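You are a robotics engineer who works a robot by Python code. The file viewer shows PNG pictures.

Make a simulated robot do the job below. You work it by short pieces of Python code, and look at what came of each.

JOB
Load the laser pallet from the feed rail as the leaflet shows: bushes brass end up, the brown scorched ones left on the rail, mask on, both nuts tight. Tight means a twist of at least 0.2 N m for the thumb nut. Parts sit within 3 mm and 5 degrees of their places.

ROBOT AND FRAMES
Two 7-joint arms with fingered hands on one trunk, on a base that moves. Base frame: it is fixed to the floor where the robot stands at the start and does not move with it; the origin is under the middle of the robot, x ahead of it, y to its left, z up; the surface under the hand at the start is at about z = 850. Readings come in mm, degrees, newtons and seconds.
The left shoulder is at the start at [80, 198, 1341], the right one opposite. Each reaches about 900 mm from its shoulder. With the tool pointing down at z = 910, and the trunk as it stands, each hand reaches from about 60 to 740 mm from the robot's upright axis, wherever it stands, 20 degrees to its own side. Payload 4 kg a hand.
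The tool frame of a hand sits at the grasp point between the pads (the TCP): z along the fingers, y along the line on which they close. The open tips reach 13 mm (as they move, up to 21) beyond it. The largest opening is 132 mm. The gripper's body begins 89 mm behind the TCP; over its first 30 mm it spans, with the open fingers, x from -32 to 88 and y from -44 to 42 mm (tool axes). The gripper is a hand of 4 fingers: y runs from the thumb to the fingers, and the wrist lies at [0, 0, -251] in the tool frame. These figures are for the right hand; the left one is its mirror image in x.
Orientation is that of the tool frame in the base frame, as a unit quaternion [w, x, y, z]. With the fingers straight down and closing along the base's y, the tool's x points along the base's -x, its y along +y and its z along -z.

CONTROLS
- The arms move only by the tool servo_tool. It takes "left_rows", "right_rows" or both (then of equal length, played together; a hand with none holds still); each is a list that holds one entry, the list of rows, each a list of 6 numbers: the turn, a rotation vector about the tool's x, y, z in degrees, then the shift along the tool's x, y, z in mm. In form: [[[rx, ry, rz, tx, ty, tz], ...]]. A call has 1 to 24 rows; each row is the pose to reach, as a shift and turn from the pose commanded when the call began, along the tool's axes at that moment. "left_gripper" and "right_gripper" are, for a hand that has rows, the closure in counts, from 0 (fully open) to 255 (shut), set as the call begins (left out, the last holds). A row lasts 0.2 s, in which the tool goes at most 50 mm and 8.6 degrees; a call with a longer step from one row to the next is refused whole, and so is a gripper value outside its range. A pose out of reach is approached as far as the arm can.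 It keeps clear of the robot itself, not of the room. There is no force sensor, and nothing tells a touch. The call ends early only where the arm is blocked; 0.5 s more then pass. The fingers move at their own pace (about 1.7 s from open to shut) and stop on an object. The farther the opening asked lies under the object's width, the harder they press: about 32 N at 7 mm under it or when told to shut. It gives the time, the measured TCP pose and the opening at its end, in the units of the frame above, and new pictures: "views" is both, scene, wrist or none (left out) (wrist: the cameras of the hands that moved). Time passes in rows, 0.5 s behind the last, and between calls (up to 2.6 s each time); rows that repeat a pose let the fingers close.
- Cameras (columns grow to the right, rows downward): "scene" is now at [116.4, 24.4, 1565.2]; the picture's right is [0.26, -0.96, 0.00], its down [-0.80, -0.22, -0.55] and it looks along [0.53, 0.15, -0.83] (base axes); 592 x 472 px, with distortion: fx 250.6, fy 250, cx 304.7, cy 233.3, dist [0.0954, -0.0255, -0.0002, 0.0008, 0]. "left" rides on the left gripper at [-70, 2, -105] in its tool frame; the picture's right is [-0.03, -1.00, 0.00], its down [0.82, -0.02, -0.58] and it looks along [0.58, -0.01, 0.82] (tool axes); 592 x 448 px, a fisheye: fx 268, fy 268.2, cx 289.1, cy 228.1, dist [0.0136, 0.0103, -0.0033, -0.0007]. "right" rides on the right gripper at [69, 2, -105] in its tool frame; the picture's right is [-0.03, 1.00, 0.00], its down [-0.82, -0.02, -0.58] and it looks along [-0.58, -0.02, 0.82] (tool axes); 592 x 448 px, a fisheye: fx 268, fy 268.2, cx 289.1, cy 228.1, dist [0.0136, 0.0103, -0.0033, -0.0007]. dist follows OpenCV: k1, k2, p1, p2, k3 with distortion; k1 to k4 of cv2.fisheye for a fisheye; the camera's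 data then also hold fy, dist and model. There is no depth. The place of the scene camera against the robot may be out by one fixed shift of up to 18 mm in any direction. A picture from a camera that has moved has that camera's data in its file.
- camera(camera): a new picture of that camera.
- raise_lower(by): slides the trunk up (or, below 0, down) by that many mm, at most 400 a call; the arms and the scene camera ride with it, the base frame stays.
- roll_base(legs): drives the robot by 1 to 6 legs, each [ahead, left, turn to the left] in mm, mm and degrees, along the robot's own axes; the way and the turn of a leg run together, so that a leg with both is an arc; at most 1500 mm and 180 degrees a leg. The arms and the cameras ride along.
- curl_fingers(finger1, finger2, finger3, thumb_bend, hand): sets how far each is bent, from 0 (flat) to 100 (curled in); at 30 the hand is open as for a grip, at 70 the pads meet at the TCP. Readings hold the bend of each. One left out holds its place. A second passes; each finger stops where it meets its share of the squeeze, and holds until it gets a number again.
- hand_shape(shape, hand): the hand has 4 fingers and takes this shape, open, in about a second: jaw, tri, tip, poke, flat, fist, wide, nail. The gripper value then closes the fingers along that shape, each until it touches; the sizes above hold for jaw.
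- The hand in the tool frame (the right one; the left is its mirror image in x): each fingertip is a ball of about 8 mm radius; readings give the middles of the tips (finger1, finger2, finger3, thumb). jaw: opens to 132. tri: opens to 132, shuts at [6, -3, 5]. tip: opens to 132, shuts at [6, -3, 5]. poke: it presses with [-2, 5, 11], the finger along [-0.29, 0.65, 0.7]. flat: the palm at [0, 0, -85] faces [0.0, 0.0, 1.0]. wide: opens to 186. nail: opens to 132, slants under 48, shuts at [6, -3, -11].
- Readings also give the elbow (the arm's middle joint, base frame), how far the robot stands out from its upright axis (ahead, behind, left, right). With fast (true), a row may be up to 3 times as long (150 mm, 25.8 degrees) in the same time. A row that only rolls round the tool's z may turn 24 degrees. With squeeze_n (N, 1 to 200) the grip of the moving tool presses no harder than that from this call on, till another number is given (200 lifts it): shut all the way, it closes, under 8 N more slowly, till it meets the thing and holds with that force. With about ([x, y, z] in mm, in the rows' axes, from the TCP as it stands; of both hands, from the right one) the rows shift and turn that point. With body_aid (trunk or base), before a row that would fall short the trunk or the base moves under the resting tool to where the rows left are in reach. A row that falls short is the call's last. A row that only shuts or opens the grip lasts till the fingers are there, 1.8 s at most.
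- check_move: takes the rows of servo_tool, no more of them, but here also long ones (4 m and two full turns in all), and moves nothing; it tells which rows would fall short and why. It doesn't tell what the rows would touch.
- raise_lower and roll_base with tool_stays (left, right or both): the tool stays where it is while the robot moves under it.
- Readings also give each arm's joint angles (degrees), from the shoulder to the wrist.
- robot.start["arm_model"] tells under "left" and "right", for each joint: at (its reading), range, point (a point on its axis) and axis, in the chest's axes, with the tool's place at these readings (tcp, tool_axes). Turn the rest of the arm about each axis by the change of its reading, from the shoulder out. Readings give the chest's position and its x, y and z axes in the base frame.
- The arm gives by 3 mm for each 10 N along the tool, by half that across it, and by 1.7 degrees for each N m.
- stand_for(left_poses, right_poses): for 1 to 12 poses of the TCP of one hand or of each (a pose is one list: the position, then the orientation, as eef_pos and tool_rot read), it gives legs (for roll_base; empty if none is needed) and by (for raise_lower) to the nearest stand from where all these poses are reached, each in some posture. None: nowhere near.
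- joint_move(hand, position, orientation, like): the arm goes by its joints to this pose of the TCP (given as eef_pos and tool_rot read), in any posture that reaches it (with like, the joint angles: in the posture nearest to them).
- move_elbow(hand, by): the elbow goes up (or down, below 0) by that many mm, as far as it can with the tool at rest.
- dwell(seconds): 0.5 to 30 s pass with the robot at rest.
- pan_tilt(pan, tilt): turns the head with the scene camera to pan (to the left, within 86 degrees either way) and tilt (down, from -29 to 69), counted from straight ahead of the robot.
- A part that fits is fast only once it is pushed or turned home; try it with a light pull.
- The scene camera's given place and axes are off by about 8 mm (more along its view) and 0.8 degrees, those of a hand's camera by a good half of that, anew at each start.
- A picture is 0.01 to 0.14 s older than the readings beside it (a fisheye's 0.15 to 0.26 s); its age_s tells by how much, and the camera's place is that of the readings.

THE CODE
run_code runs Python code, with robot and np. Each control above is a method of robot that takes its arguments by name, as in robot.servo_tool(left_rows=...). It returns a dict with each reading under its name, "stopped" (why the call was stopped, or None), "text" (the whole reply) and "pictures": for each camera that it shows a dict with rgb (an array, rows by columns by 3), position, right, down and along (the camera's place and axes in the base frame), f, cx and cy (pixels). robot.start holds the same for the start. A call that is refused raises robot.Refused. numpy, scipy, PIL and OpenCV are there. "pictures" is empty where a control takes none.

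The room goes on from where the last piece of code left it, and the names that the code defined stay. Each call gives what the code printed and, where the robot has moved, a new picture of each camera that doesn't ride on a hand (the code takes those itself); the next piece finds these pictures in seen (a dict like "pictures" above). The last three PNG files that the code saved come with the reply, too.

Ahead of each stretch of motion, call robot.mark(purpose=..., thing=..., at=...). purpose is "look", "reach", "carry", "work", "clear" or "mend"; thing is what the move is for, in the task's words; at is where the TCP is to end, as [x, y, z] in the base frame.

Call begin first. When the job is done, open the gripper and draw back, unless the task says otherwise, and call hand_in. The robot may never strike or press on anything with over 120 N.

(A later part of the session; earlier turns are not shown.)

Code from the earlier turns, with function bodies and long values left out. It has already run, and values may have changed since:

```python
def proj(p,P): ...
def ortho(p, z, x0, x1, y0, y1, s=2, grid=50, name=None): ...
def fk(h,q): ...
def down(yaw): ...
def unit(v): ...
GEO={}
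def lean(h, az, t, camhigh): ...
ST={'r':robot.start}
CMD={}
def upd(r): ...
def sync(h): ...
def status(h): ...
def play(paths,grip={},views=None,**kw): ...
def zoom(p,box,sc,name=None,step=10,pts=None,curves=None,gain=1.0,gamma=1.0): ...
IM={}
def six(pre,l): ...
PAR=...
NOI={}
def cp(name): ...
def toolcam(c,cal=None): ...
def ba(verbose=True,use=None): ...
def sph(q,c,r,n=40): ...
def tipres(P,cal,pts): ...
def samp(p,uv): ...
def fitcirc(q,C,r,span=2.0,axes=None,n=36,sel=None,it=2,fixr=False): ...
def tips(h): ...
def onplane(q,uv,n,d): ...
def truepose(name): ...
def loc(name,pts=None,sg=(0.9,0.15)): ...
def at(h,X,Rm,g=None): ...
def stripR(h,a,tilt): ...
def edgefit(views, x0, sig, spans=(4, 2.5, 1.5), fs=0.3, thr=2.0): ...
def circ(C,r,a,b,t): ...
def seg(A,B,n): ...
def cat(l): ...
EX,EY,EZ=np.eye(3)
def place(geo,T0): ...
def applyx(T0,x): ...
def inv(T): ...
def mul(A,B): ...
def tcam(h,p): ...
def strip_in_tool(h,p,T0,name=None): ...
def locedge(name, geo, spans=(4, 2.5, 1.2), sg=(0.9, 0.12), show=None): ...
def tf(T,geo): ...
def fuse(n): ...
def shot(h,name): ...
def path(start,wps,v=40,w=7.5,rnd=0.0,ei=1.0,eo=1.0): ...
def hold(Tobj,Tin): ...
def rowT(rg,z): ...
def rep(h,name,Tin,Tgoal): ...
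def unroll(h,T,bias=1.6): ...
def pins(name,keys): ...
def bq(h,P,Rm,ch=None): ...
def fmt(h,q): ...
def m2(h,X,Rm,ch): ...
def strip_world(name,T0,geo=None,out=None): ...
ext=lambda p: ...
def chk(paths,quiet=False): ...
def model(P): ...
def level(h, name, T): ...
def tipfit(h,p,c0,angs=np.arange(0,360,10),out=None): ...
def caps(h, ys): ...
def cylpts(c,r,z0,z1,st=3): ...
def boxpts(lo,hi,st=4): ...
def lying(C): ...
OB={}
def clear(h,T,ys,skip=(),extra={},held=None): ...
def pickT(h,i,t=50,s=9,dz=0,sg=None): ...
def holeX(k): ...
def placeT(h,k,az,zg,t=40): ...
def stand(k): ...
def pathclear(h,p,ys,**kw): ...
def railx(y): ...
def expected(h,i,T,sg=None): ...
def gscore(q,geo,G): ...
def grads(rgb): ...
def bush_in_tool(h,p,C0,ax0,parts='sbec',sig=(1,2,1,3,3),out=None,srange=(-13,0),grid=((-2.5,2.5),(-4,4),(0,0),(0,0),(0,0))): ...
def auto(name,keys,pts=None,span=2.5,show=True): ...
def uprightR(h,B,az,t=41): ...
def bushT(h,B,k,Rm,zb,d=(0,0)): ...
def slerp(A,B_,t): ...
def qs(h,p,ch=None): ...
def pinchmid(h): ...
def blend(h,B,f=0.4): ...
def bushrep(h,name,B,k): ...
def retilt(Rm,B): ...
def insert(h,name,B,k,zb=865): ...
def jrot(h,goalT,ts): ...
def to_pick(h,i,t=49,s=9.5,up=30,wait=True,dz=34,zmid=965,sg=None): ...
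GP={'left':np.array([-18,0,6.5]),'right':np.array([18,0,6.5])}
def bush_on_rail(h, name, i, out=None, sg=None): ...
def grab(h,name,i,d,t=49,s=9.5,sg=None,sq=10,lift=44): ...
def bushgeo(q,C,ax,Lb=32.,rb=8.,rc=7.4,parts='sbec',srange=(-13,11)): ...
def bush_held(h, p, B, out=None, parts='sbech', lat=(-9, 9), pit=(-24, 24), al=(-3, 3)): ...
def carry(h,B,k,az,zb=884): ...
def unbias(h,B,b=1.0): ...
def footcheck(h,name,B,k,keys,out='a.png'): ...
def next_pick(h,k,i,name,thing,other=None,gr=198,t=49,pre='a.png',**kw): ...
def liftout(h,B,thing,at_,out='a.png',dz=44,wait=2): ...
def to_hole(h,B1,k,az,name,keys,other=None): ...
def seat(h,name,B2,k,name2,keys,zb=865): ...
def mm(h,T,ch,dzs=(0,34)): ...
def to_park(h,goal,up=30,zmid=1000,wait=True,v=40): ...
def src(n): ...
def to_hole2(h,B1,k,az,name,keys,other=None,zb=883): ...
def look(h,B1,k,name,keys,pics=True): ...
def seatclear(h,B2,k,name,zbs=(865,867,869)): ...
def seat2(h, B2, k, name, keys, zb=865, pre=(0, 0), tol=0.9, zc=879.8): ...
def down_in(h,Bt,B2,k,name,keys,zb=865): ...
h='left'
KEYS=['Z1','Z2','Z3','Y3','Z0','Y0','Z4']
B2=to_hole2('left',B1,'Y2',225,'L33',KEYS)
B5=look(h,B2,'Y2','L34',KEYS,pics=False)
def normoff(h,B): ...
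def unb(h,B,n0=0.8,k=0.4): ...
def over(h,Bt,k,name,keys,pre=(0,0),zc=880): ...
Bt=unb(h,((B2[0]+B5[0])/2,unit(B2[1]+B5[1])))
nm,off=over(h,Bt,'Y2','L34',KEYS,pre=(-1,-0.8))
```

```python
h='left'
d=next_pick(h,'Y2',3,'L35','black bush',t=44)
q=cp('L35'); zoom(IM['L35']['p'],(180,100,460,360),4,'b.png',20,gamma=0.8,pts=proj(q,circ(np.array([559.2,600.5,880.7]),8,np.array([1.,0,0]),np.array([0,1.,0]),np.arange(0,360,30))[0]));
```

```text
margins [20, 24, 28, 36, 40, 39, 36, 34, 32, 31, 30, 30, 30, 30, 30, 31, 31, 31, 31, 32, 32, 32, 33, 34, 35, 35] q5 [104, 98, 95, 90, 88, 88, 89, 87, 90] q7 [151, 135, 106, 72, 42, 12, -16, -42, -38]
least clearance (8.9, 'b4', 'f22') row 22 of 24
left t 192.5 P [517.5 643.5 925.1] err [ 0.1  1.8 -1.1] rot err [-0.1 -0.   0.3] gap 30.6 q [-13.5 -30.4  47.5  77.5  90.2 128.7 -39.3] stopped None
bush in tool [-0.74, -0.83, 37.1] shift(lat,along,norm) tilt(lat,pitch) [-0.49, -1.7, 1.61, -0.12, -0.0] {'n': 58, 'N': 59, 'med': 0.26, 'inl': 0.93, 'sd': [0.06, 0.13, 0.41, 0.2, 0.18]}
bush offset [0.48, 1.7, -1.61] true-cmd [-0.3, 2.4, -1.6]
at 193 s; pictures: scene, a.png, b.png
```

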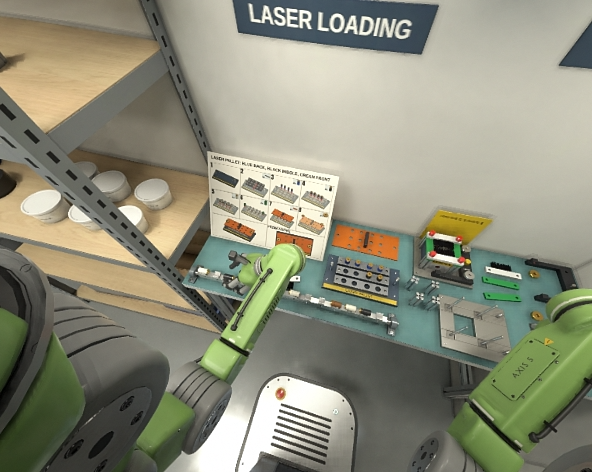

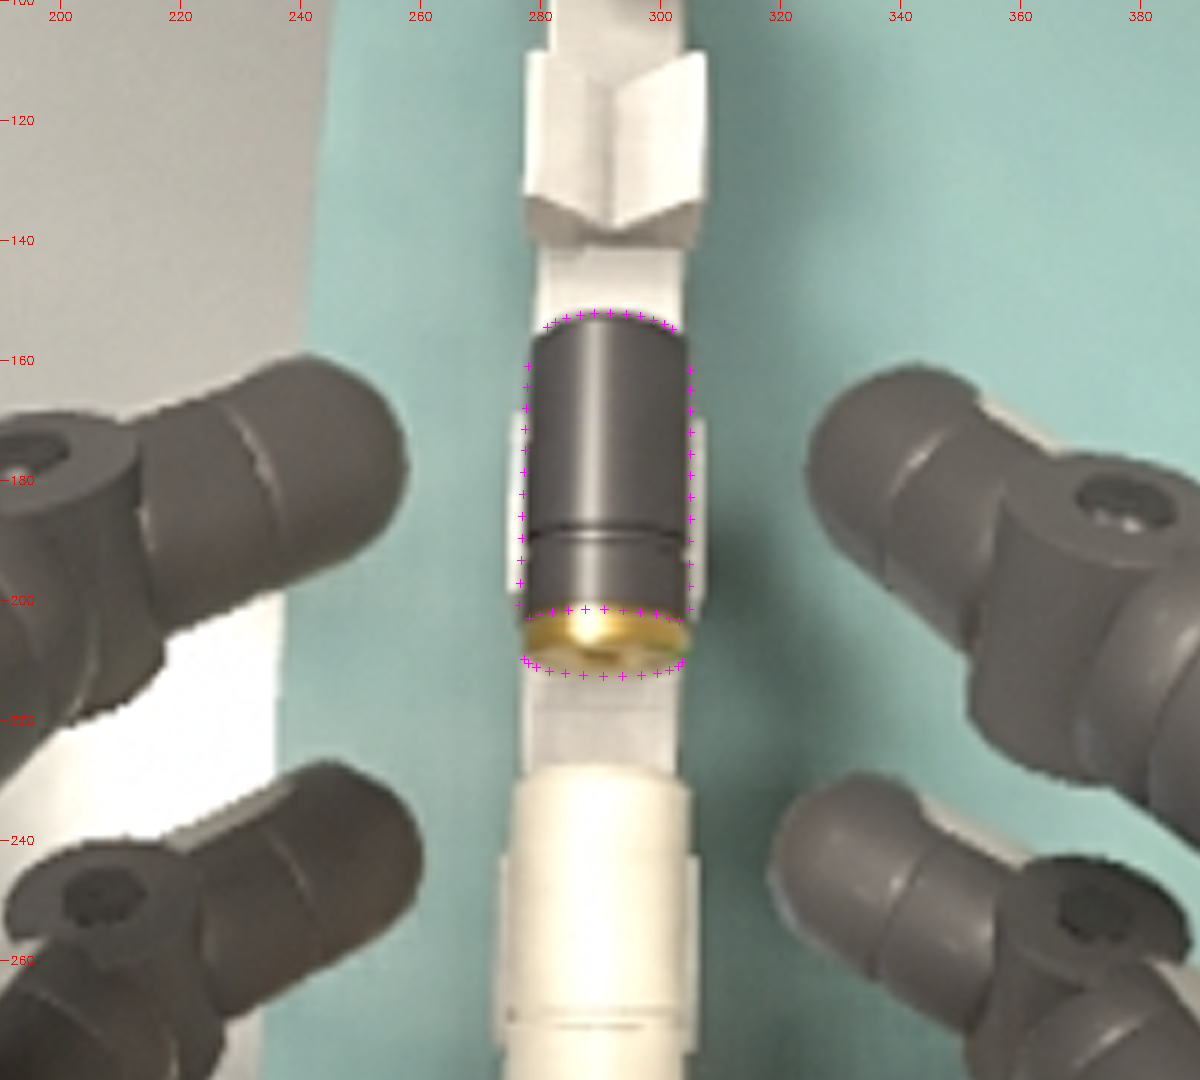

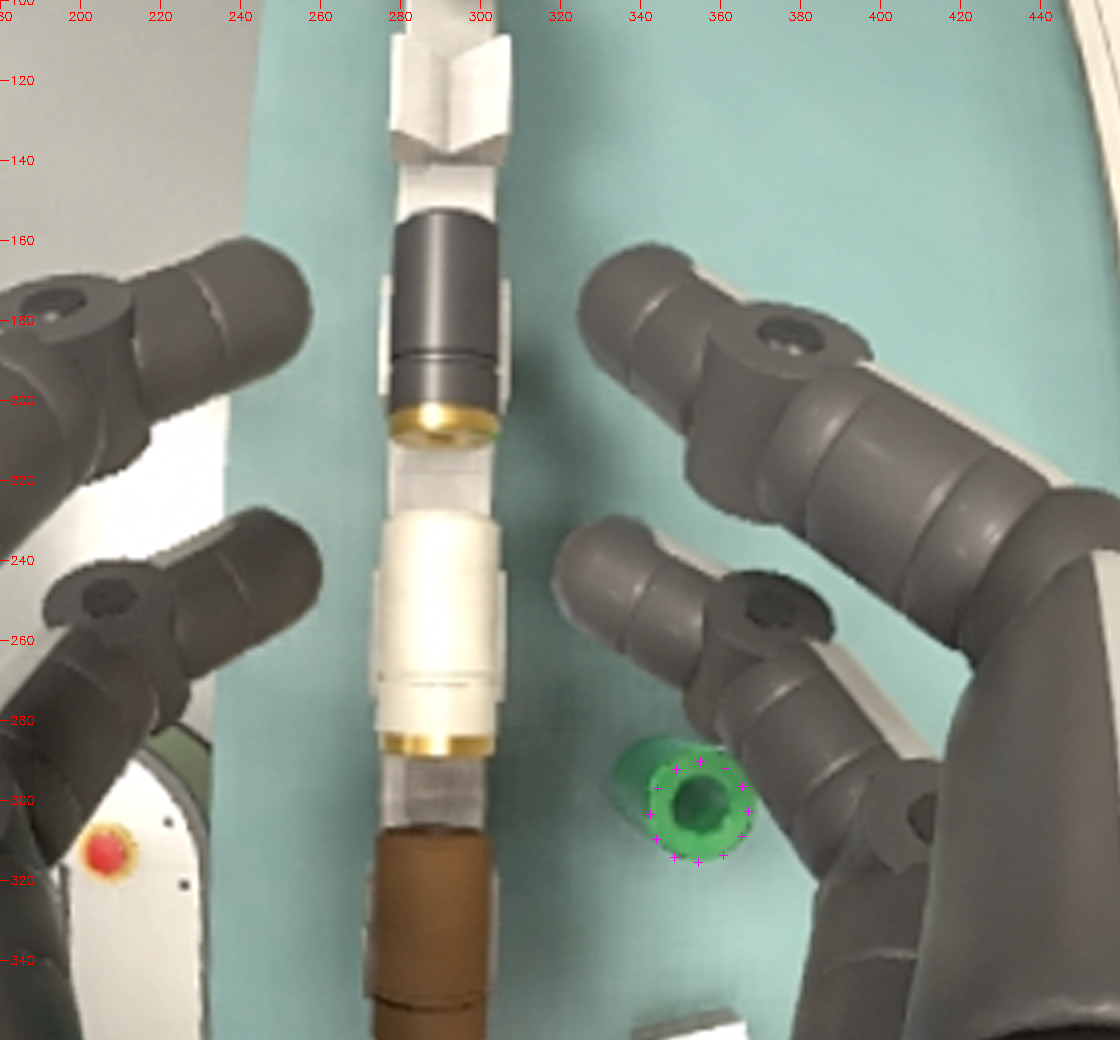

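```python
def carry(h,B,k,az,zb=884,d=(0,0)):
    Rm=uprightR(h,B,az); goal=bushT(h,B,k,Rm,zb,d); P0,R0_=CMD[h]; G0=P0+R0_@GP[h]; G1=goal[0]+Rm@GP[h]; w=[]
    ts=(0.2,0.4,0.6,0.8,0.93)
    for t,Rt,z in zip(ts,jrot(h,goal,ts),(958,962,960,952,935)):
        f=min(1,t*1.05); X=G0*(1-f)+G1*f; X[2]=z; w.append(at(h,X,Rt))
    w+=[(goal[0]+[0,0,9],Rm,16),goal+(8,)]
    p=path(CMD[h],w,v=35,w=8.2,rnd=0.8,eo=2.2); return p+[p[-1]],Rm
def to_hole2(h,B1,k,az,name,keys,other=None,zb=882.5,d=(0,0)):
    p,Rm=carry(h,unb(h,B1),k,az,zb,d); qs(h,p); c=pathclear(h,p,[14,23,23,16]); ps={h:p}
    if other: ps[other[0]]=other[1]
    if c<1 or not chk(ps,True): return None
    r=play(ps); print(tips(h)[[0,3]].tolist(),r[h+'_finger_gap'])
    return look(h,B1,k,name,keys)
h='left'
B=grab(h,'L35',3,d,t=44,sq=12); del OB['b3']
B1=liftout(h,B,'black bush to middle strip hole 3',holeX('Y3')+[0,0,890])
```

```text
left t 193.9 P [517.7 642.  893.6] err [-0.2 -1.   1.4] rot err [-0.2  0.1 -0.2] gap 30.6 q [-14.  -27.3  42.1  75.2  94.1 123.4 -32.9] stopped None
[[-17.8, 14.8, 6.0], [-19.0, -16.5, 5.6]] [66.0, 61.0, 61.0, 64.0] 16.0
bush in tool [-24.47, -0.36, 14.46] shift(lat,along,norm) tilt(lat,pitch) [-0.46, -0.69, 1.09, -0.13, -0.89] {'n': 57, 'N': 59, 'med': 0.17, 'inl': 0.89, 'sd': [0.06, 0.17, 0.38, 0.21, 0.44]}
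left t 196.8 P [518.1 641.6 935.9] err [ 0.2 -1.4 -0.3] rot err [-0.2 -0.1 -0.3] gap 13.0 q [-13.8 -31.2  49.2  78.1  88.8 130.5 -41.8] stopped None
[[-18.4, 11.7, 5.9], [-18.5, -15.5, 6.3]] 13.0
held bush [-22.3, -1.6, 17.1] pinch at 10.5 x [0.1, -0.36, 3.85, -1.16, -6.58] angle to tool z 38.5 lat -1.3 {'n': 68, 'N': 69, 'med': 0.15, 'inl': 0.97, 'sd': [0.05, 0.12, 0.28, 0.18, 0.31]}
at 197 s; pictures: scene, a.png
```

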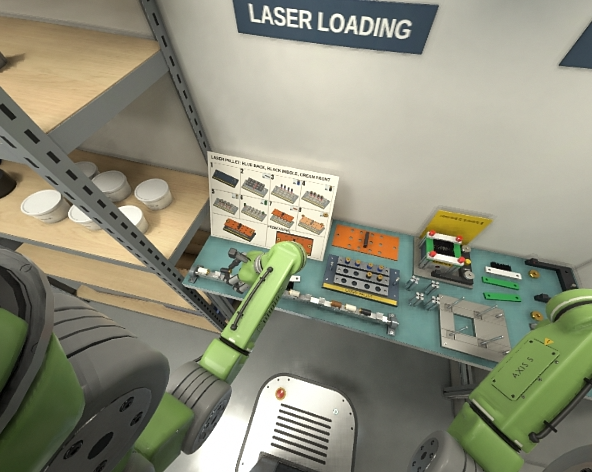

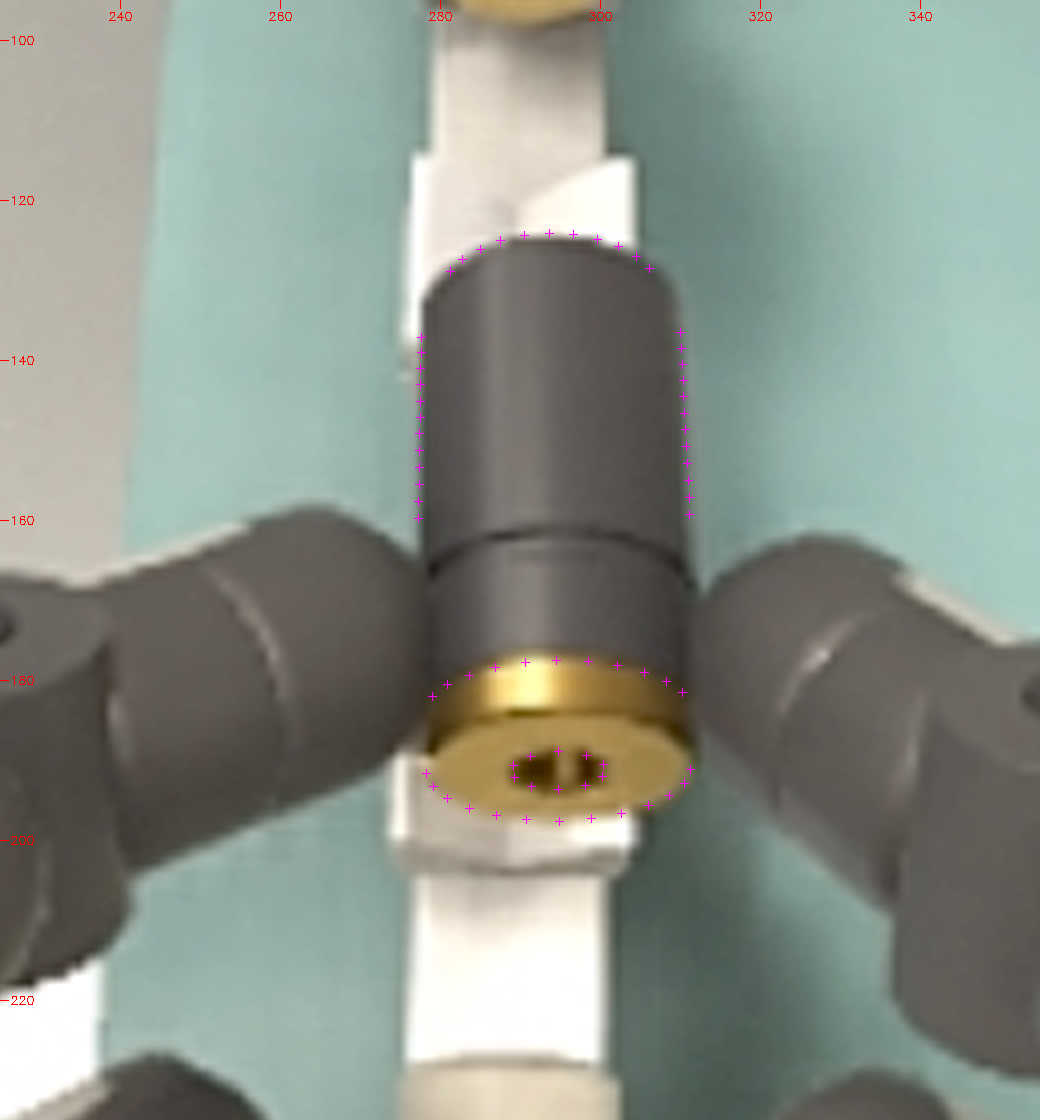

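```python
KEYS=['Z2','Z3','Z4','Y4','Z5','Y5']
B2=to_hole2('left',B1,'Y3',225,'L36',KEYS,d=(1.5,3.5),zb=881.5)
```

```text
margins [32, 32, 32, 30, 29, 28, 28, 28, 29, 30, 31, 32, 34, 37, 39, 40, 41, 42, 36, 32, 32, 32, 32] q5 [90, 90, 87, 89, 95, 97, 100, 101] q7 [-34, -5, 18, 46, 79, 108, 135, 139]
least clearance (7.7, 'b5', 'f22') row 1 of 23
left t 201.6 P [646.5 288.5 925.4] err [-2.6 -0.7  2. ] rot err [-0.   0.  -0.3] gap 13.0 q [-48.7  24.1   4.1  67.4 100.1 120.5 137.5] stopped None
[[-18.4, 13.4, 6.0], [-18.5, -15.5, 6.3]] 13.0
held bush [-22.8, -1.5, 16.6] pinch at 10.9 x [-0.62, 0.03, 3.26, 0.4, 0.46] angle to tool z 39.0 lat -0.9 {'n': 61, 'N': 69, 'med': 0.17, 'inl': 0.85, 'sd': [0.06, 0.18, 0.33, 0.2, 0.34]}
Z2 [0.5, 1.5] 17.4 0.05 ; Z3 [0.4, 1.9] 17.2 0.08 ; Z4 [0.4, 1.9] 17.1 0.1 ; Y4 [0.8, 2.5] 16.9 0.1 ; Z5 [0.4, 1.8] 7.0 0.1 ; Y5 [0.7, 2.7] 6.8 0.15 ; 
loc L36 [-0.09, -1.38, -0.66, 0.01, 0.15, -0.08] rms 0.17
norm 3.3 bush foot [638.5 281.6 882.2] off [-1.27, 0.77] tilt [0.8, 0.1] true-cmd [-2.2, -2.5, 0.8]
at 202 s; pictures: scene, b.png, c.png
```

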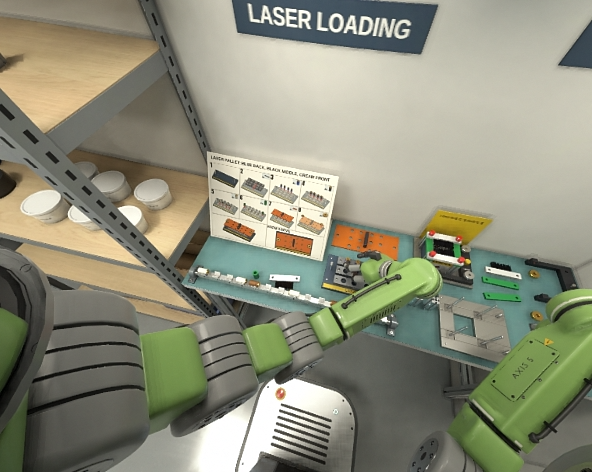

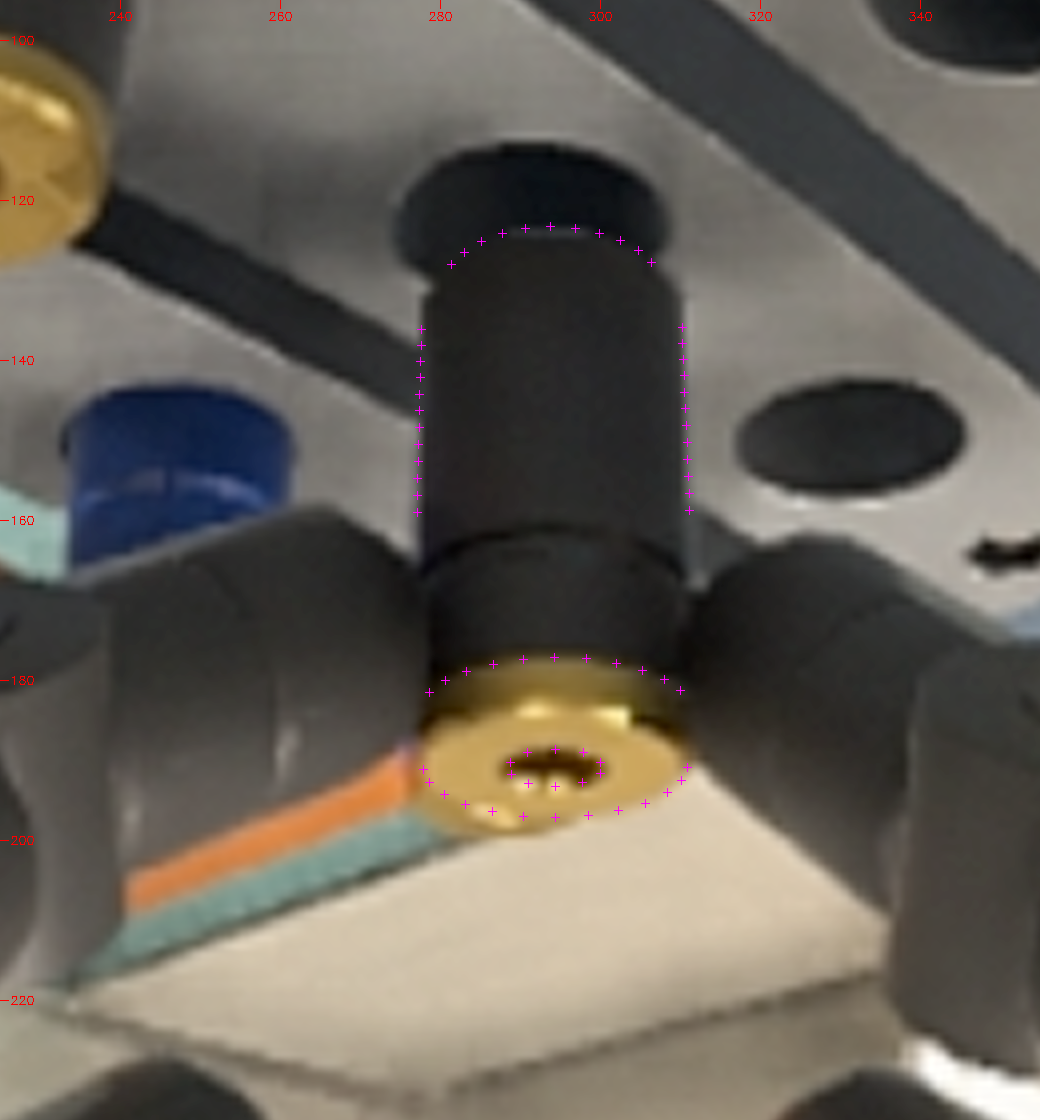

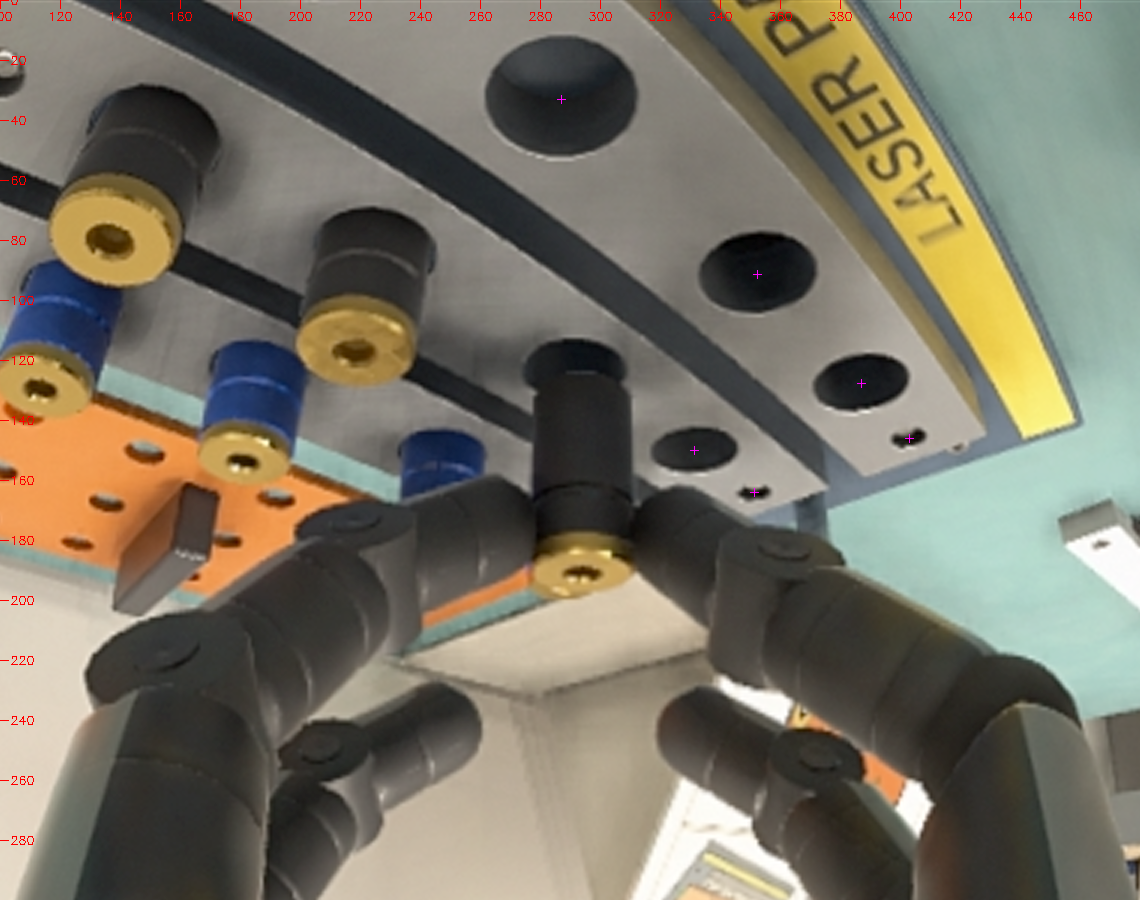

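```python
B5=look(h,B2,'Y3','L37',KEYS,pics=False); seatclear(h,B5,'Y3','L37')
```

```text
held bush [-22.7, -1.5, 16.9] pinch at 11.0 x [-0.68, -0.12, 3.49, -0.16, 0.25] angle to tool z 39.2 lat -1.0 {'n': 61, 'N': 69, 'med': 0.22, 'inl': 0.9, 'sd': [0.06, 0.2, 0.36, 0.2, 0.37]}
Z2 [0.5, 1.5] 17.4 0.04 ; Z3 [0.4, 1.9] 17.2 0.08 ; Z4 [0.4, 1.9] 17.1 0.11 ; Y4 [0.8, 2.5] 16.9 0.09 ; Z5 [0.4, 1.8] 7.0 0.1 ; Y5 [0.8, 2.7] 6.8 0.15 ; 
loc L37 [-0.08, -1.37, -0.67, 0.01, 0.16, -0.08] rms 0.17
norm 3.5 bush foot [638.5 281.5 882.1] off [-1.27, 0.74] tilt [0.9, 0.4] true-cmd [-2.2, -2.5, 0.8]
865 (2.6, 'Y2', 'f11') (1.8, 'X2', 'f11')
867 (4.1, 'Y2', 'f11') (3.4, 'X2', 'f11')
869 (5.7, 'Y2', 'f11') (5.2, 'X2', 'f11')
at 202 s; pictures: none, as the robot has not moved
```

```python
def down_in(h,Bt,B2,k,name,keys,zb=865,pre=(0,0)):
    b,a=bushrep(h,name,Bt,k); CMD[h]=truepose(name); Rm=retilt(CMD[h][1],Bt)
    p=path(CMD[h],[bushT(h,Bt,k,Rm,min(b[2]-.3,880.3),pre)+(3,),bushT(h,Bt,k,Rm,876,pre)+(3.5,),bushT(h,Bt,k,Rm,zb,pre)+(5.5,)],w=3,rnd=0.25,ei=.6,eo=1.3)
    play({h:p+[p[-1]]}); name=name+'s'
    pp=shot(h,name); auto(name,keys,show=False,span=3.2); loc(name,sg=(2,.15)); bushrep(h,name,Bt,k); CMD[h]=truepose(name)
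    q=tcam(h,pp); zoom(pp,(225,95,355,235),6,'a.png',20,pts=proj(q,bushgeo(q,*B2,parts='bch')[0]),gamma=0.7)
Bt=unb(h,((B2[0]+B5[0])/2,unit(B2[1]+B5[1])),n0=1.1)
down_in(h,Bt,B5,'Y3','L37',KEYS,zb=868,pre=(-0.3,-0.5))
```

```text
bush foot [638.7 281.8 882. ] off [-1.06, 0.97] tilt [0.9, 0.2] true-cmd [-2.2, -2.5, 0.8]
left t 202.9 P [648.  284.1 910.2] err [ 1.  -1.  -0.2] rot err [ 0.2 -0.1  0.2] gap 13.0 q [-49.2  25.3   2.2  64.9 101.4 117.  142. ] stopped None
loc L37s [-0.29, -0.31, 0.9, 0.09, 0.11, 0.01] rms 0.17
bush foot [639.1 280.  868.8] off [-0.67, -0.75] tilt [-0.0, -0.3] true-cmd [-0.4, -0.4, 0.8]
at 203 s; pictures: scene, a.png
```

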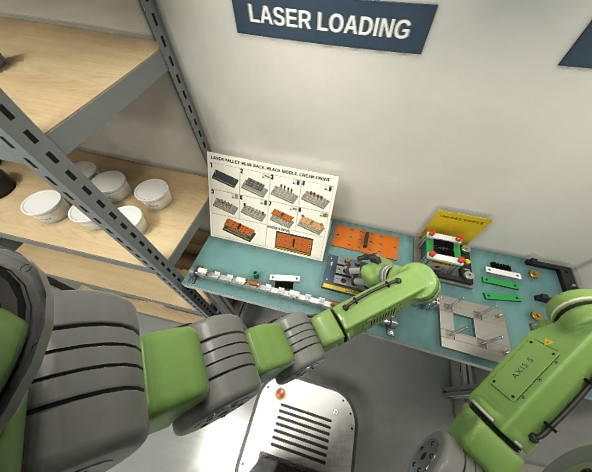

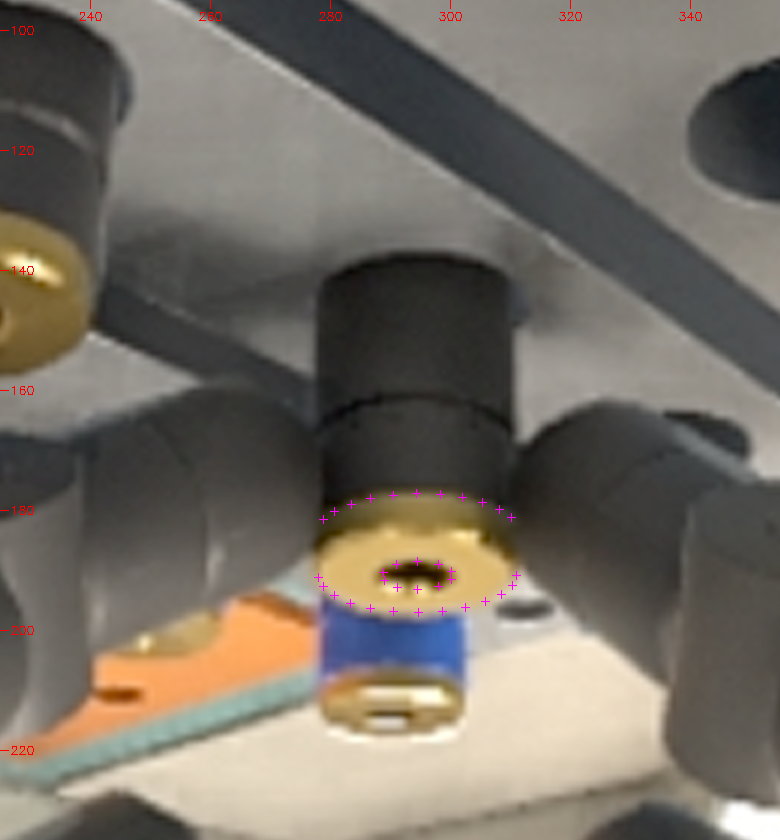

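```python
sc=seen['scene']; print(ST['r']['text'][-900:])
ortho(sc,0,-100,1000,-300,1100,s=0.8,grid=100,name='a.png')
ch0=np.array(ST['r']['chest position']); print(ch0)
for bx in (110,136):
  for by in (346,400,430,460,490):
    for dz in (0,):
        ch=np.array([bx+4,by-2,ch0[2]+dz])
        print(bx,by,'Rpick',[mm('right',pickT('right',i,49,9.5),ch,(0,44)) for i in (13,12,8)],'Rplace',[mm('right',placeT('right',k,135,894,35),ch,(0,40)) for k in ('Y4','Z1','Z2','Z3','Z4')],
          'Lpick',[mm('left',pickT('left',i,t,9.5),ch,(0,44)) for i,t in ((4,44),(1,49))],'Lplace',[mm('left',placeT('left',k,225,894,37),ch,(0,40)) for k in ('Z1','Z2','Z3','Z4')])
```

```text
fingertips: [[-18.4, 13.4, 6.0], [17.5, 22.0, 4.4], [18.1, -22.7, 5.4], [-18.5, -15.5, 6.3]]
left_joint angles: [-49.2, 25.3, 2.2, 64.9, 101.4, 117.0, 142.0]
left_elbow: [337.8, 405.5, 1127.8]
right_eef_pos: [483.4, -131.4, 1020.6]
right_tool_rot: [0.158, 0.741, -0.627, 0.183]
right_finger_gap: 31.1
right_shape: jaw
right_bend: [61.0, 61.0, 61.0, 60.0]
right_fingertips: [[17.3, 23.7, 6.5], [-18.1, 22.7, 4.8], [-17.4, -22.4, 4.2], [18.1, -23.6, 4.8]]
right_joint angles: [32.8, -36.3, 61.6, 90.8, 119.8, 118.0, -88.2]
right_elbow: [220.9, 147.7, 1141.7]
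left joints allow a turn about the tool's z of: [330.0, -30.0]
trunk travel left (down, up): [-819.0, 21.0]
robot x, y, heading: [136.3, 346.1, -0.2]
stands out: [557.0, 275.0, 292.0, 510.0]
chest position: [138.5, 345.8, 1414.5]
chest axes: [[1.0, -0.0063, -0.0014], [0.0063, 1.0, 0.0013], [0.0014, -0.0013, 1.0]]
head pan, tilt: [15.3, 56.5]
[ 138.5  345.8 1414.5]
110 346 Rpick [14, 10, -1] Rplace [38, 46, 44, 42, 37] Lpick [32, 47] Lplace [18, 22, 30, 31]
110 400 Rpick [19, 15, -1] Rplace [41, 46, 48, 45, 43] Lpick [26, 39] Lplace [-1, 14, 22, 26]
110 430 Rpick [21, 18, -1] Rplace [43, 43, 46, 47, 45] Lpick [22, 37] Lplace [-1, -1, 14, 22]
110 460 Rpick [22, 20, 10] Rplace [45, 39, 43, 47, 47] Lpick [22, 33] Lplace [-1, -1, 3, 18]
110 490 Rpick [26, 23, 12] Rplace [46, 36, 40, 44, 47] Lpick [21, 28] Lplace [-1, -1, -1, 7]
136 346 Rpick [11, 9, -1] Rplace [38, 46, 43, 41, 40] Lpick [30, 42] Lplace [20, 25, 30, 34]
136 400 Rpick [18, 12, -1] Rplace [44, 44, 46, 44, 42] Lpick [24, 37] Lplace [5, 16, 25, 29]
136 430 Rpick [18, 16, 10] Rplace [45, 42, 44, 46, 44] Lpick [19, 33] Lplace [-1, 5, 17, 25]
136 460 Rpick [19, 17, 7] Rplace [47, 40, 42, 45, 46] Lpick [20, 31] Lplace [-1, -1, 9, 20]
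136 490 Rpick [24, 20, 10] Rplace [47, 36, 40, 43, 45] Lpick [17, 26] Lplace [-1, -1, -1, 12]
at 203 s; pictures: a.png
```

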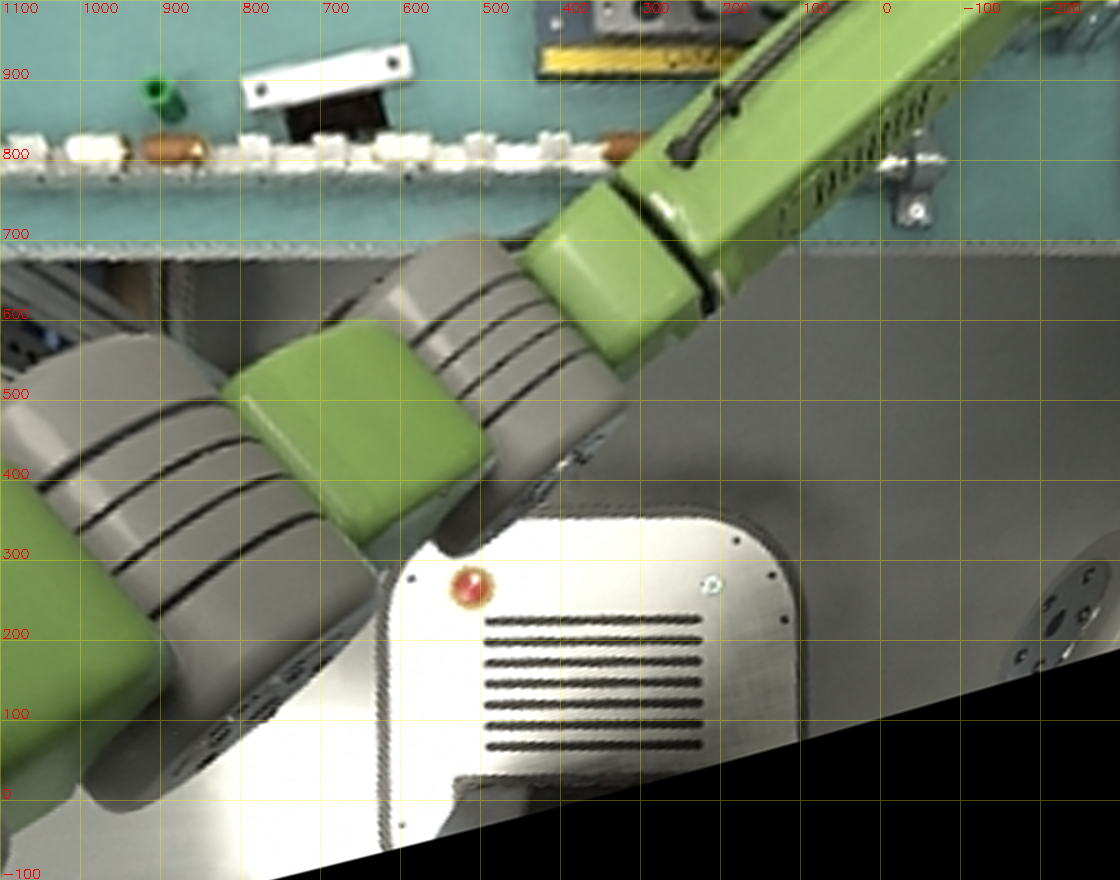

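```python
print(GEO['right']['rng'].tolist())
def armpts(h,T,ch,q=None):
    q=bq(h,T[0],T[1],ch) if q is None else q
    if q is None: return None
    P,Rm,pts=fk(h,q); pts=np.vstack([pts,P])+ch
    return np.vstack([np.linspace(pts[i],pts[i+1],8) for i in range(len(pts)-1)]),q
def armdist(TL,TR,ch):
    a=armpts('left',TL,ch); b=armpts('right',TR,ch)
    if a is None or b is None: return -1
    return int(np.linalg.norm(a[0][8:,None]-b[0][None,8:],axis=2).min())
ch=np.array([138.5,433,1414.5])
for i in (13,12,8):
    for dz in (0,44): print(i,dz,bq('right',*pickT('right',i,49,9.5,dz),ch).round())
cands={'high':(np.array([660,720,1240.]),lean('left',180,50,False)),'high2':(np.array([660,740,1240.]),lean('left',180,50,False)),'mid':(np.array([620,740,1120.]),lean('left',180,35,False)),'dn':(np.array([560,750,1030.]),down(180))}
for n,TL in cands.items():
    print(n,None if bq('left',*TL,ch) is None else bq('left',*TL,ch).round(),[armdist(TL,pickT('right',i,49,9.5,dz),ch) for i in (13,12,8) for dz in (0,60)], armpts('left',TL,ch)[0][::8].round().tolist())
print(armpts('right',pickT('right',8,49,9.5,44),ch)[0][::8].round().tolist())
```

```text
[[-107.0, 107.0], [-66.0, 124.0], [-26.0, 95.0], [2.0, 147.0], [-164.0, 164.0], [-164.0, 164.0], [-172.0, 172.0]]
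13 0 [-37. -20.  65.  31.  90. 136. -15.]
13 44 [-37. -25.  73.  34.  82. 145. -25.]
12 0 [-42. -12.  59.  28.  89. 141. -15.]
12 44 [-42. -18.  74.  22.  84. 146. -21.]
8 0 [-55.  47.  -7.  30.  95. 145.  -2.]
8 44 [-55.  30.  31.  11.  90. 151.  -9.]
high [ 20. -23.  66. 105. 152. 124.  36.] [306, 290, 280, 259, 181, 159] [[216.0, 629.0, 1515.0], [216.0, 629.0, 1415.0], [155.0, 607.0, 1260.0], [287.0, 655.0, 1162.0], [364.0, 683.0, 1226.0], [468.0, 720.0, 1402.0], [521.0, 720.0, 1357.0]]
high2 [ 24. -21.  64. 104. 155. 125.  34.] [310, 297, 283, 266, 185, 164] [[216.0, 629.0, 1515.0], [216.0, 629.0, 1415.0], [162.0, 605.0, 1258.0], [292.0, 663.0, 1162.0], [367.0, 696.0, 1226.0], [468.0, 740.0, 1402.0], [521.0, 740.0, 1357.0]]
mid [ 23. -10.  32. 120. 140. 140.  21.] [297, 283, 266, 249, 139, 110] [[216.0, 629.0, 1515.0], [216.0, 629.0, 1415.0], [189.0, 618.0, 1250.0], [277.0, 655.0, 1107.0], [359.0, 690.0, 1162.0], [476.0, 740.0, 1326.0], [516.0, 740.0, 1269.0]]
dn [ 19. -31.  85.  59. 121. 147.  12.] [294, 279, 252, 244, 89, 89] [[216.0, 629.0, 1515.0], [216.0, 629.0, 1415.0], [133.0, 600.0, 1272.0], [281.0, 652.0, 1200.0], [379.0, 686.0, 1203.0], [560.0, 750.0, 1282.0], [560.0, 750.0, 1212.0]]
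[[216.0, 234.0, 1515.0], [216.0, 234.0, 1415.0], [264.0, 304.0, 1270.0], [358.0, 440.0, 1223.0], [405.0, 508.0, 1160.0], [518.0, 672.0, 1099.0], [517.0, 619.0, 1053.0]]
at 203 s; pictures: none, as the robot has not moved
```

```python
OB['Y3']=stand('Y3'); DY=88
sync('right')
parkL=(np.array([660,740-DY,1240.]),lean('left',180,50,False))
pl=to_park('left',parkL,up=30,zmid=1010,v=45)
gR=pickT('right',13,49,9.5,85); gR=(gR[0]-[0,DY,0],gR[1])
ts=(0.25,0.5,0.75); P0=CMD['right'][0]
pr=path(CMD['right'],[(P0*(1-t)+gR[0]*t+[0,0,12*np.sin(np.pi*t)],Rt) for t,Rt in zip(ts,jrot('right',gR,ts))]+[gR],v=32,w=8.2,rnd=0.8)
pr=[CMD['right']]*max(5,len(pl)-len(pr))+pr; pl=pl+[pl[-1]]*(len(pr)-len(pl))
ch=np.array(ST['r']['chest position'])
print(len(pl),len(pr),[armdist(a,b,ch) for a,b in zip(pl,pr)])
qs('left',pl); qs('right',pr); pathclear('left',pl,[23]*4); pathclear('right',pr,[23]*4)
chk({'left':pl,'right':pr})
# the later reach for cream bush 8, tried from here shifted by the base step
T8=pickT('right',8,49,9.5,44); T80=pickT('right',8,49,9.5,0)
p8=path(gR,[(T8[0]-[0,DY,0],T8[1]),(T80[0]-[0,DY,0],T80[1])],v=50)
chk({'left':pl[::2]+[pl[-1]],'right':pr[::2]+[pr[-1]]+p8})
```

```text
17 17 [217, 214, 211, 225, 264, 301, 327, 352, 371, 382, 386, 382, 372, 360, 333, 301, 291]
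margins [28, 28, 32, 41, 42, 36, 32, 30, 28, 30, 29, 28, 24, 13, 9, 9, 9] q5 [102, 100, 109, 123, 139, 154] q7 [143, 130, 99, 71, 41, 34]
margins [38, 38, 38, 38, 38, 35, 33, 28, 24, 21, 17, 15, 14, 11, 9, 11, 9] q5 [114, 114, 107, 95, 81, 74] q7 [-94, -94, -88, -73, -58, -37]
least clearance (5.4, 'X2', 'f11') row 0 of 17
least clearance (58.4, 'rods', 'f32') row 8 of 17
17 rows: every row is in reach
17 rows: every row is in reach
at 203 s; pictures: scene
```

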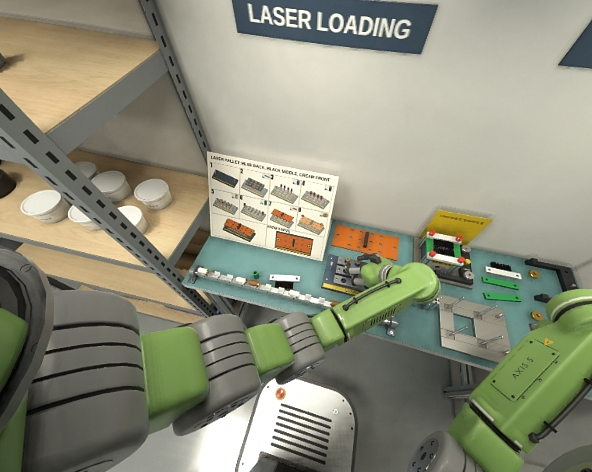

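```python
robot.mark(purpose='reach',thing='black bush (right hand; the left lets go and draws back)',at=[float(v) for v in pickT('right',13,49)[0]])
r=play({'left':pl,'right':pr},grip={'left':198})
b0=np.array(r['robot x, y, heading']); print(b0)
if not r['stopped']:
    r=upd(robot.roll_base(legs=[[0,DY,0]])); print(r['stopped'],r['robot x, y, heading'],r['chest position'],r['time_s'])
    sync('left'); sync('right'); status('left'); status('right')
    pp=shot('right','R40'); zoom(pp,(0,0,592,448),2,'a.png',0)
```

```text
left t 207.5 P [ 661.7  654.8 1236.3] err [ 1.7  2.8 -3.7] rot err [-0.5 -0.3 -0.1] gap 31.4 q [ 24.3  -4.7  42.2 119.1 146.9 137.9  28.2] stopped None
right t 207.5 P [515.2 181.  974.3] err [ 0.8 -0.9 -1.4] rot err [ 0.  -0.2 -0.1] gap 31.1 q [-37.  -27.   71.2  47.7  61.8 164.6 -49.8] stopped None
[136.3 346.1  -0.2]
None [138.4, 438.2, -0.2] [140.8, 441.3, 1410.7] 209.3
left t 209.3 P [ 662.3  746.3 1235.5] err [0. 0. 0.] rot err [0. 0. 0.] gap 31.4 q [ 24.4  -4.7  42.1 119.1 147.  137.9  28.2] stopped None
right t 209.3 P [515.9 272.9 976.7] err [0. 0. 0.] rot err [0. 0. 0.] gap 31.1 q [-37.  -26.8  71.4  47.2  61.6 164.8 -49.9] stopped None
at 209 s; pictures: scene, a.png
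```

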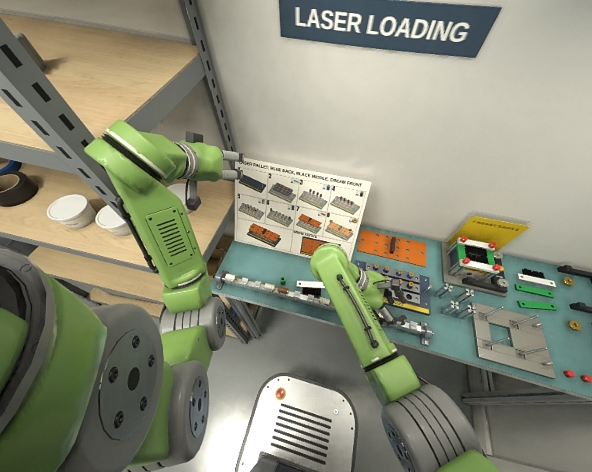

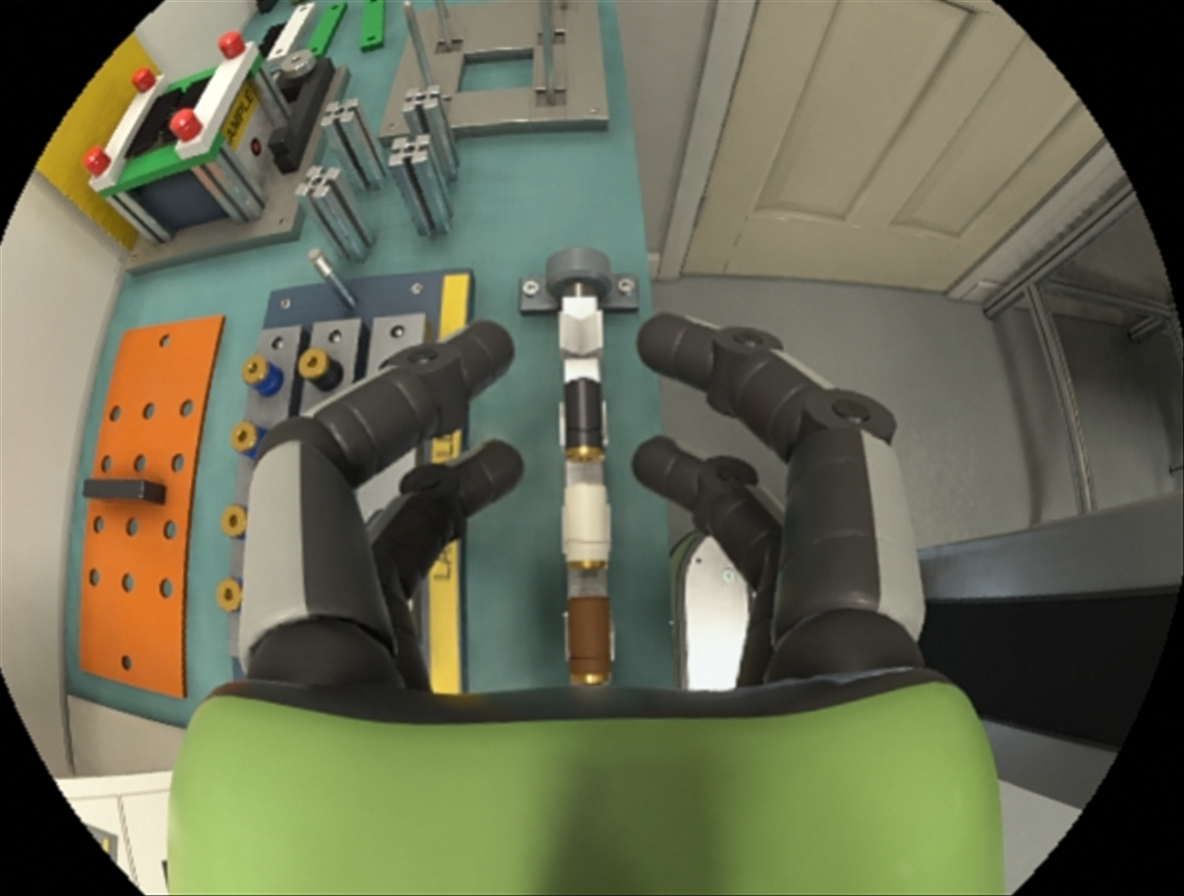

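```python
h='right'
shot(h,'R40'); d=bush_on_rail(h,'R40',13,'b.png'); d12=bush_on_rail(h,'R40',12); d11=bush_on_rail(h,'R40',11)
```

```text
bush in tool [-43.64, 2.95, 71.16] shift(lat,along,norm) tilt(lat,pitch) [0.42, 3.76, -3.54, -0.03, -0.06] {'n': 57, 'N': 59, 'med': 0.22, 'inl': 0.91, 'sd': [0.08, 0.28, 0.85, 0.19, 0.21]}
bush offset [-0.39, 3.76, -3.53] true-cmd [1.0, 0.1, -0.8]
bush in tool [-69.69, 1.28, 35.21] shift(lat,along,norm) tilt(lat,pitch) [-1.32, 5.5, 0.13, 0.04, 0.0] {'n': 34, 'N': 57, 'med': 0.21, 'inl': 0.79, 'sd': [0.1, 0.09, 0.39, 0.2, 0.2]}
bush offset [1.37, 5.49, 0.13] true-cmd [1.0, 0.1, -0.8]
bush in tool [-95.86, 2.7, 4.9] shift(lat,along,norm) tilt(lat,pitch) [0.03, 3.04, 0.02, 0.02, 0.01] {'n': 43, 'N': 57, 'med': 0.19, 'inl': 0.88, 'sd': [0.07, 0.1, 0.37, 0.18, 0.2]}
bush offset [-0.0, 3.04, 0.02] true-cmd [1.0, 0.1, -0.8]
at 209 s; pictures: b.png
```

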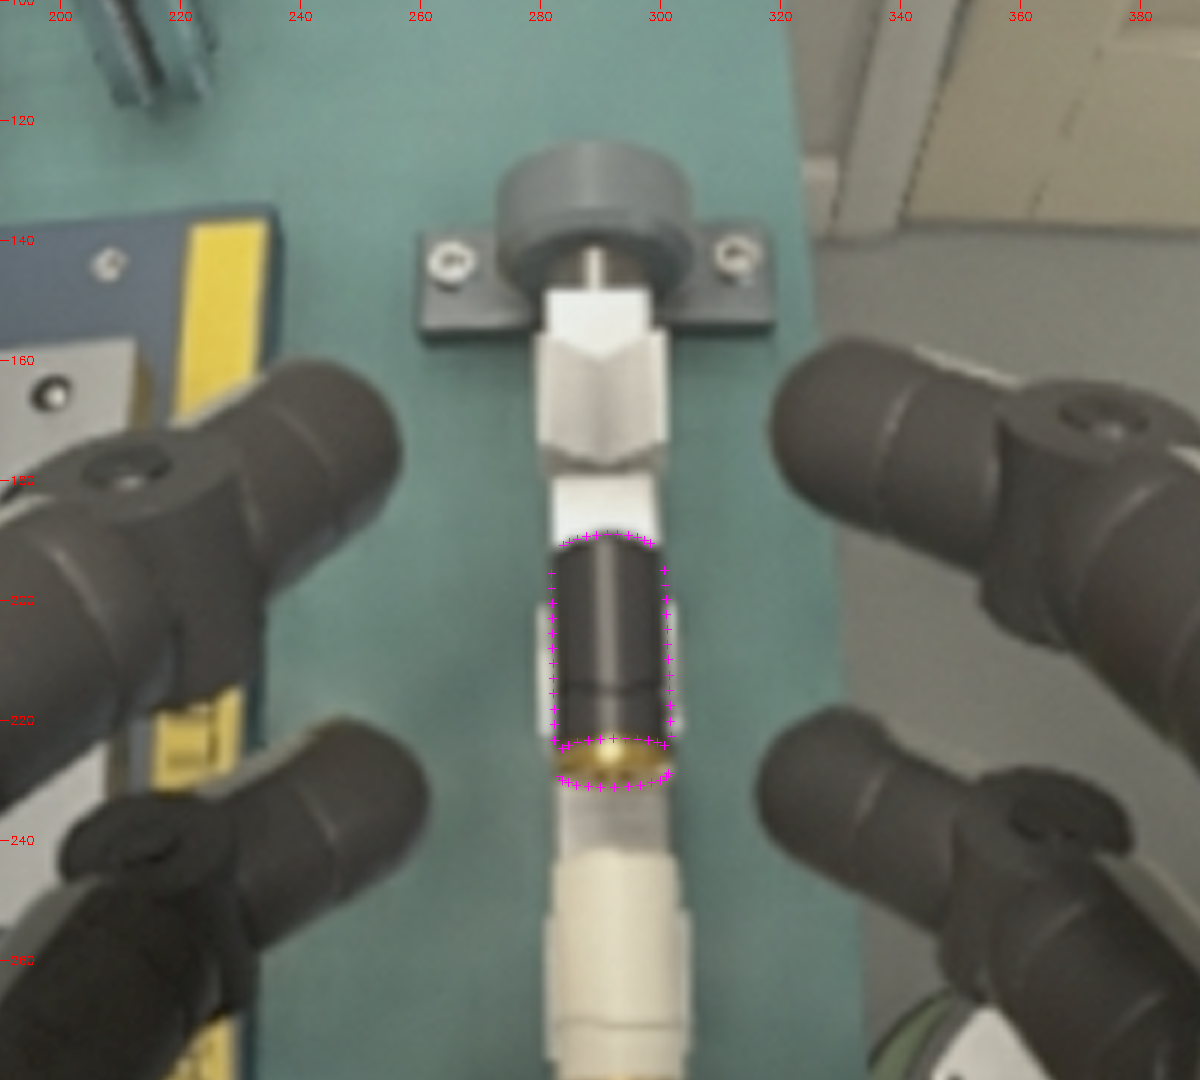

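```python
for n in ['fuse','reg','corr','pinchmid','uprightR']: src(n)
NOI['R40']=np.array([0.3,-4,0,0,0,0.]); auto('R40',['Z0','Y0','X0'],span=3); print(NOI['R40'])
q=cp('R40'); zoom(IM['R40']['p'],(100,110,260,230),7,'a.png',20,pts=proj(q,[model(PAR)[k] for k in ('Z0','Y0','X0')]+[model(PAR)['X1']*[1,1,0]+[0,0,894.8],model(PAR)['Y1']*[1,1,0]+[0,0,894.8],[638.5,158.4,912.5]]),gamma=0.8);
```

```text
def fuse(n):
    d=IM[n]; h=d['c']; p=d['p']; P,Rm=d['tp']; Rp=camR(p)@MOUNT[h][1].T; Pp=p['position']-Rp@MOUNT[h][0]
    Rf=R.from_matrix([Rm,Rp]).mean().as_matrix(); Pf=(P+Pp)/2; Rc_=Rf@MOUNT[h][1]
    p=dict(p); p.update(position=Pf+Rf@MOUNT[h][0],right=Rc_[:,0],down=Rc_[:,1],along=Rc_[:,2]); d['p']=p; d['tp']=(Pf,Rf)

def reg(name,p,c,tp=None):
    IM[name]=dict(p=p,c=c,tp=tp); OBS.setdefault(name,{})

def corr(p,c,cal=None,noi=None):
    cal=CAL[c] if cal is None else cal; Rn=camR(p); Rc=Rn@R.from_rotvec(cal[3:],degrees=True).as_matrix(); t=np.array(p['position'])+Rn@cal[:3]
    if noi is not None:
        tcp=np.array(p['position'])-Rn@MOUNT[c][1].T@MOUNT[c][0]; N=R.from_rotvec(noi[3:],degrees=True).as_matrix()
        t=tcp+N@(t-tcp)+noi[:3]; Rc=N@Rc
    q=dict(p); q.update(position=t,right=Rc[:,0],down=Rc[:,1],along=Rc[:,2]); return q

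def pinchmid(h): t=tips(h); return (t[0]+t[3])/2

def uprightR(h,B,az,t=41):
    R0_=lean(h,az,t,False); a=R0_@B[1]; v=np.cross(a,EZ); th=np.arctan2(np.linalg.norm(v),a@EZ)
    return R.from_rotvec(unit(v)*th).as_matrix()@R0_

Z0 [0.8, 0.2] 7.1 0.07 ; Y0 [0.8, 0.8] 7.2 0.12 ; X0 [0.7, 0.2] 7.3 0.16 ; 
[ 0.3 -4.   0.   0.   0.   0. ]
at 209 s; pictures: a.png
```

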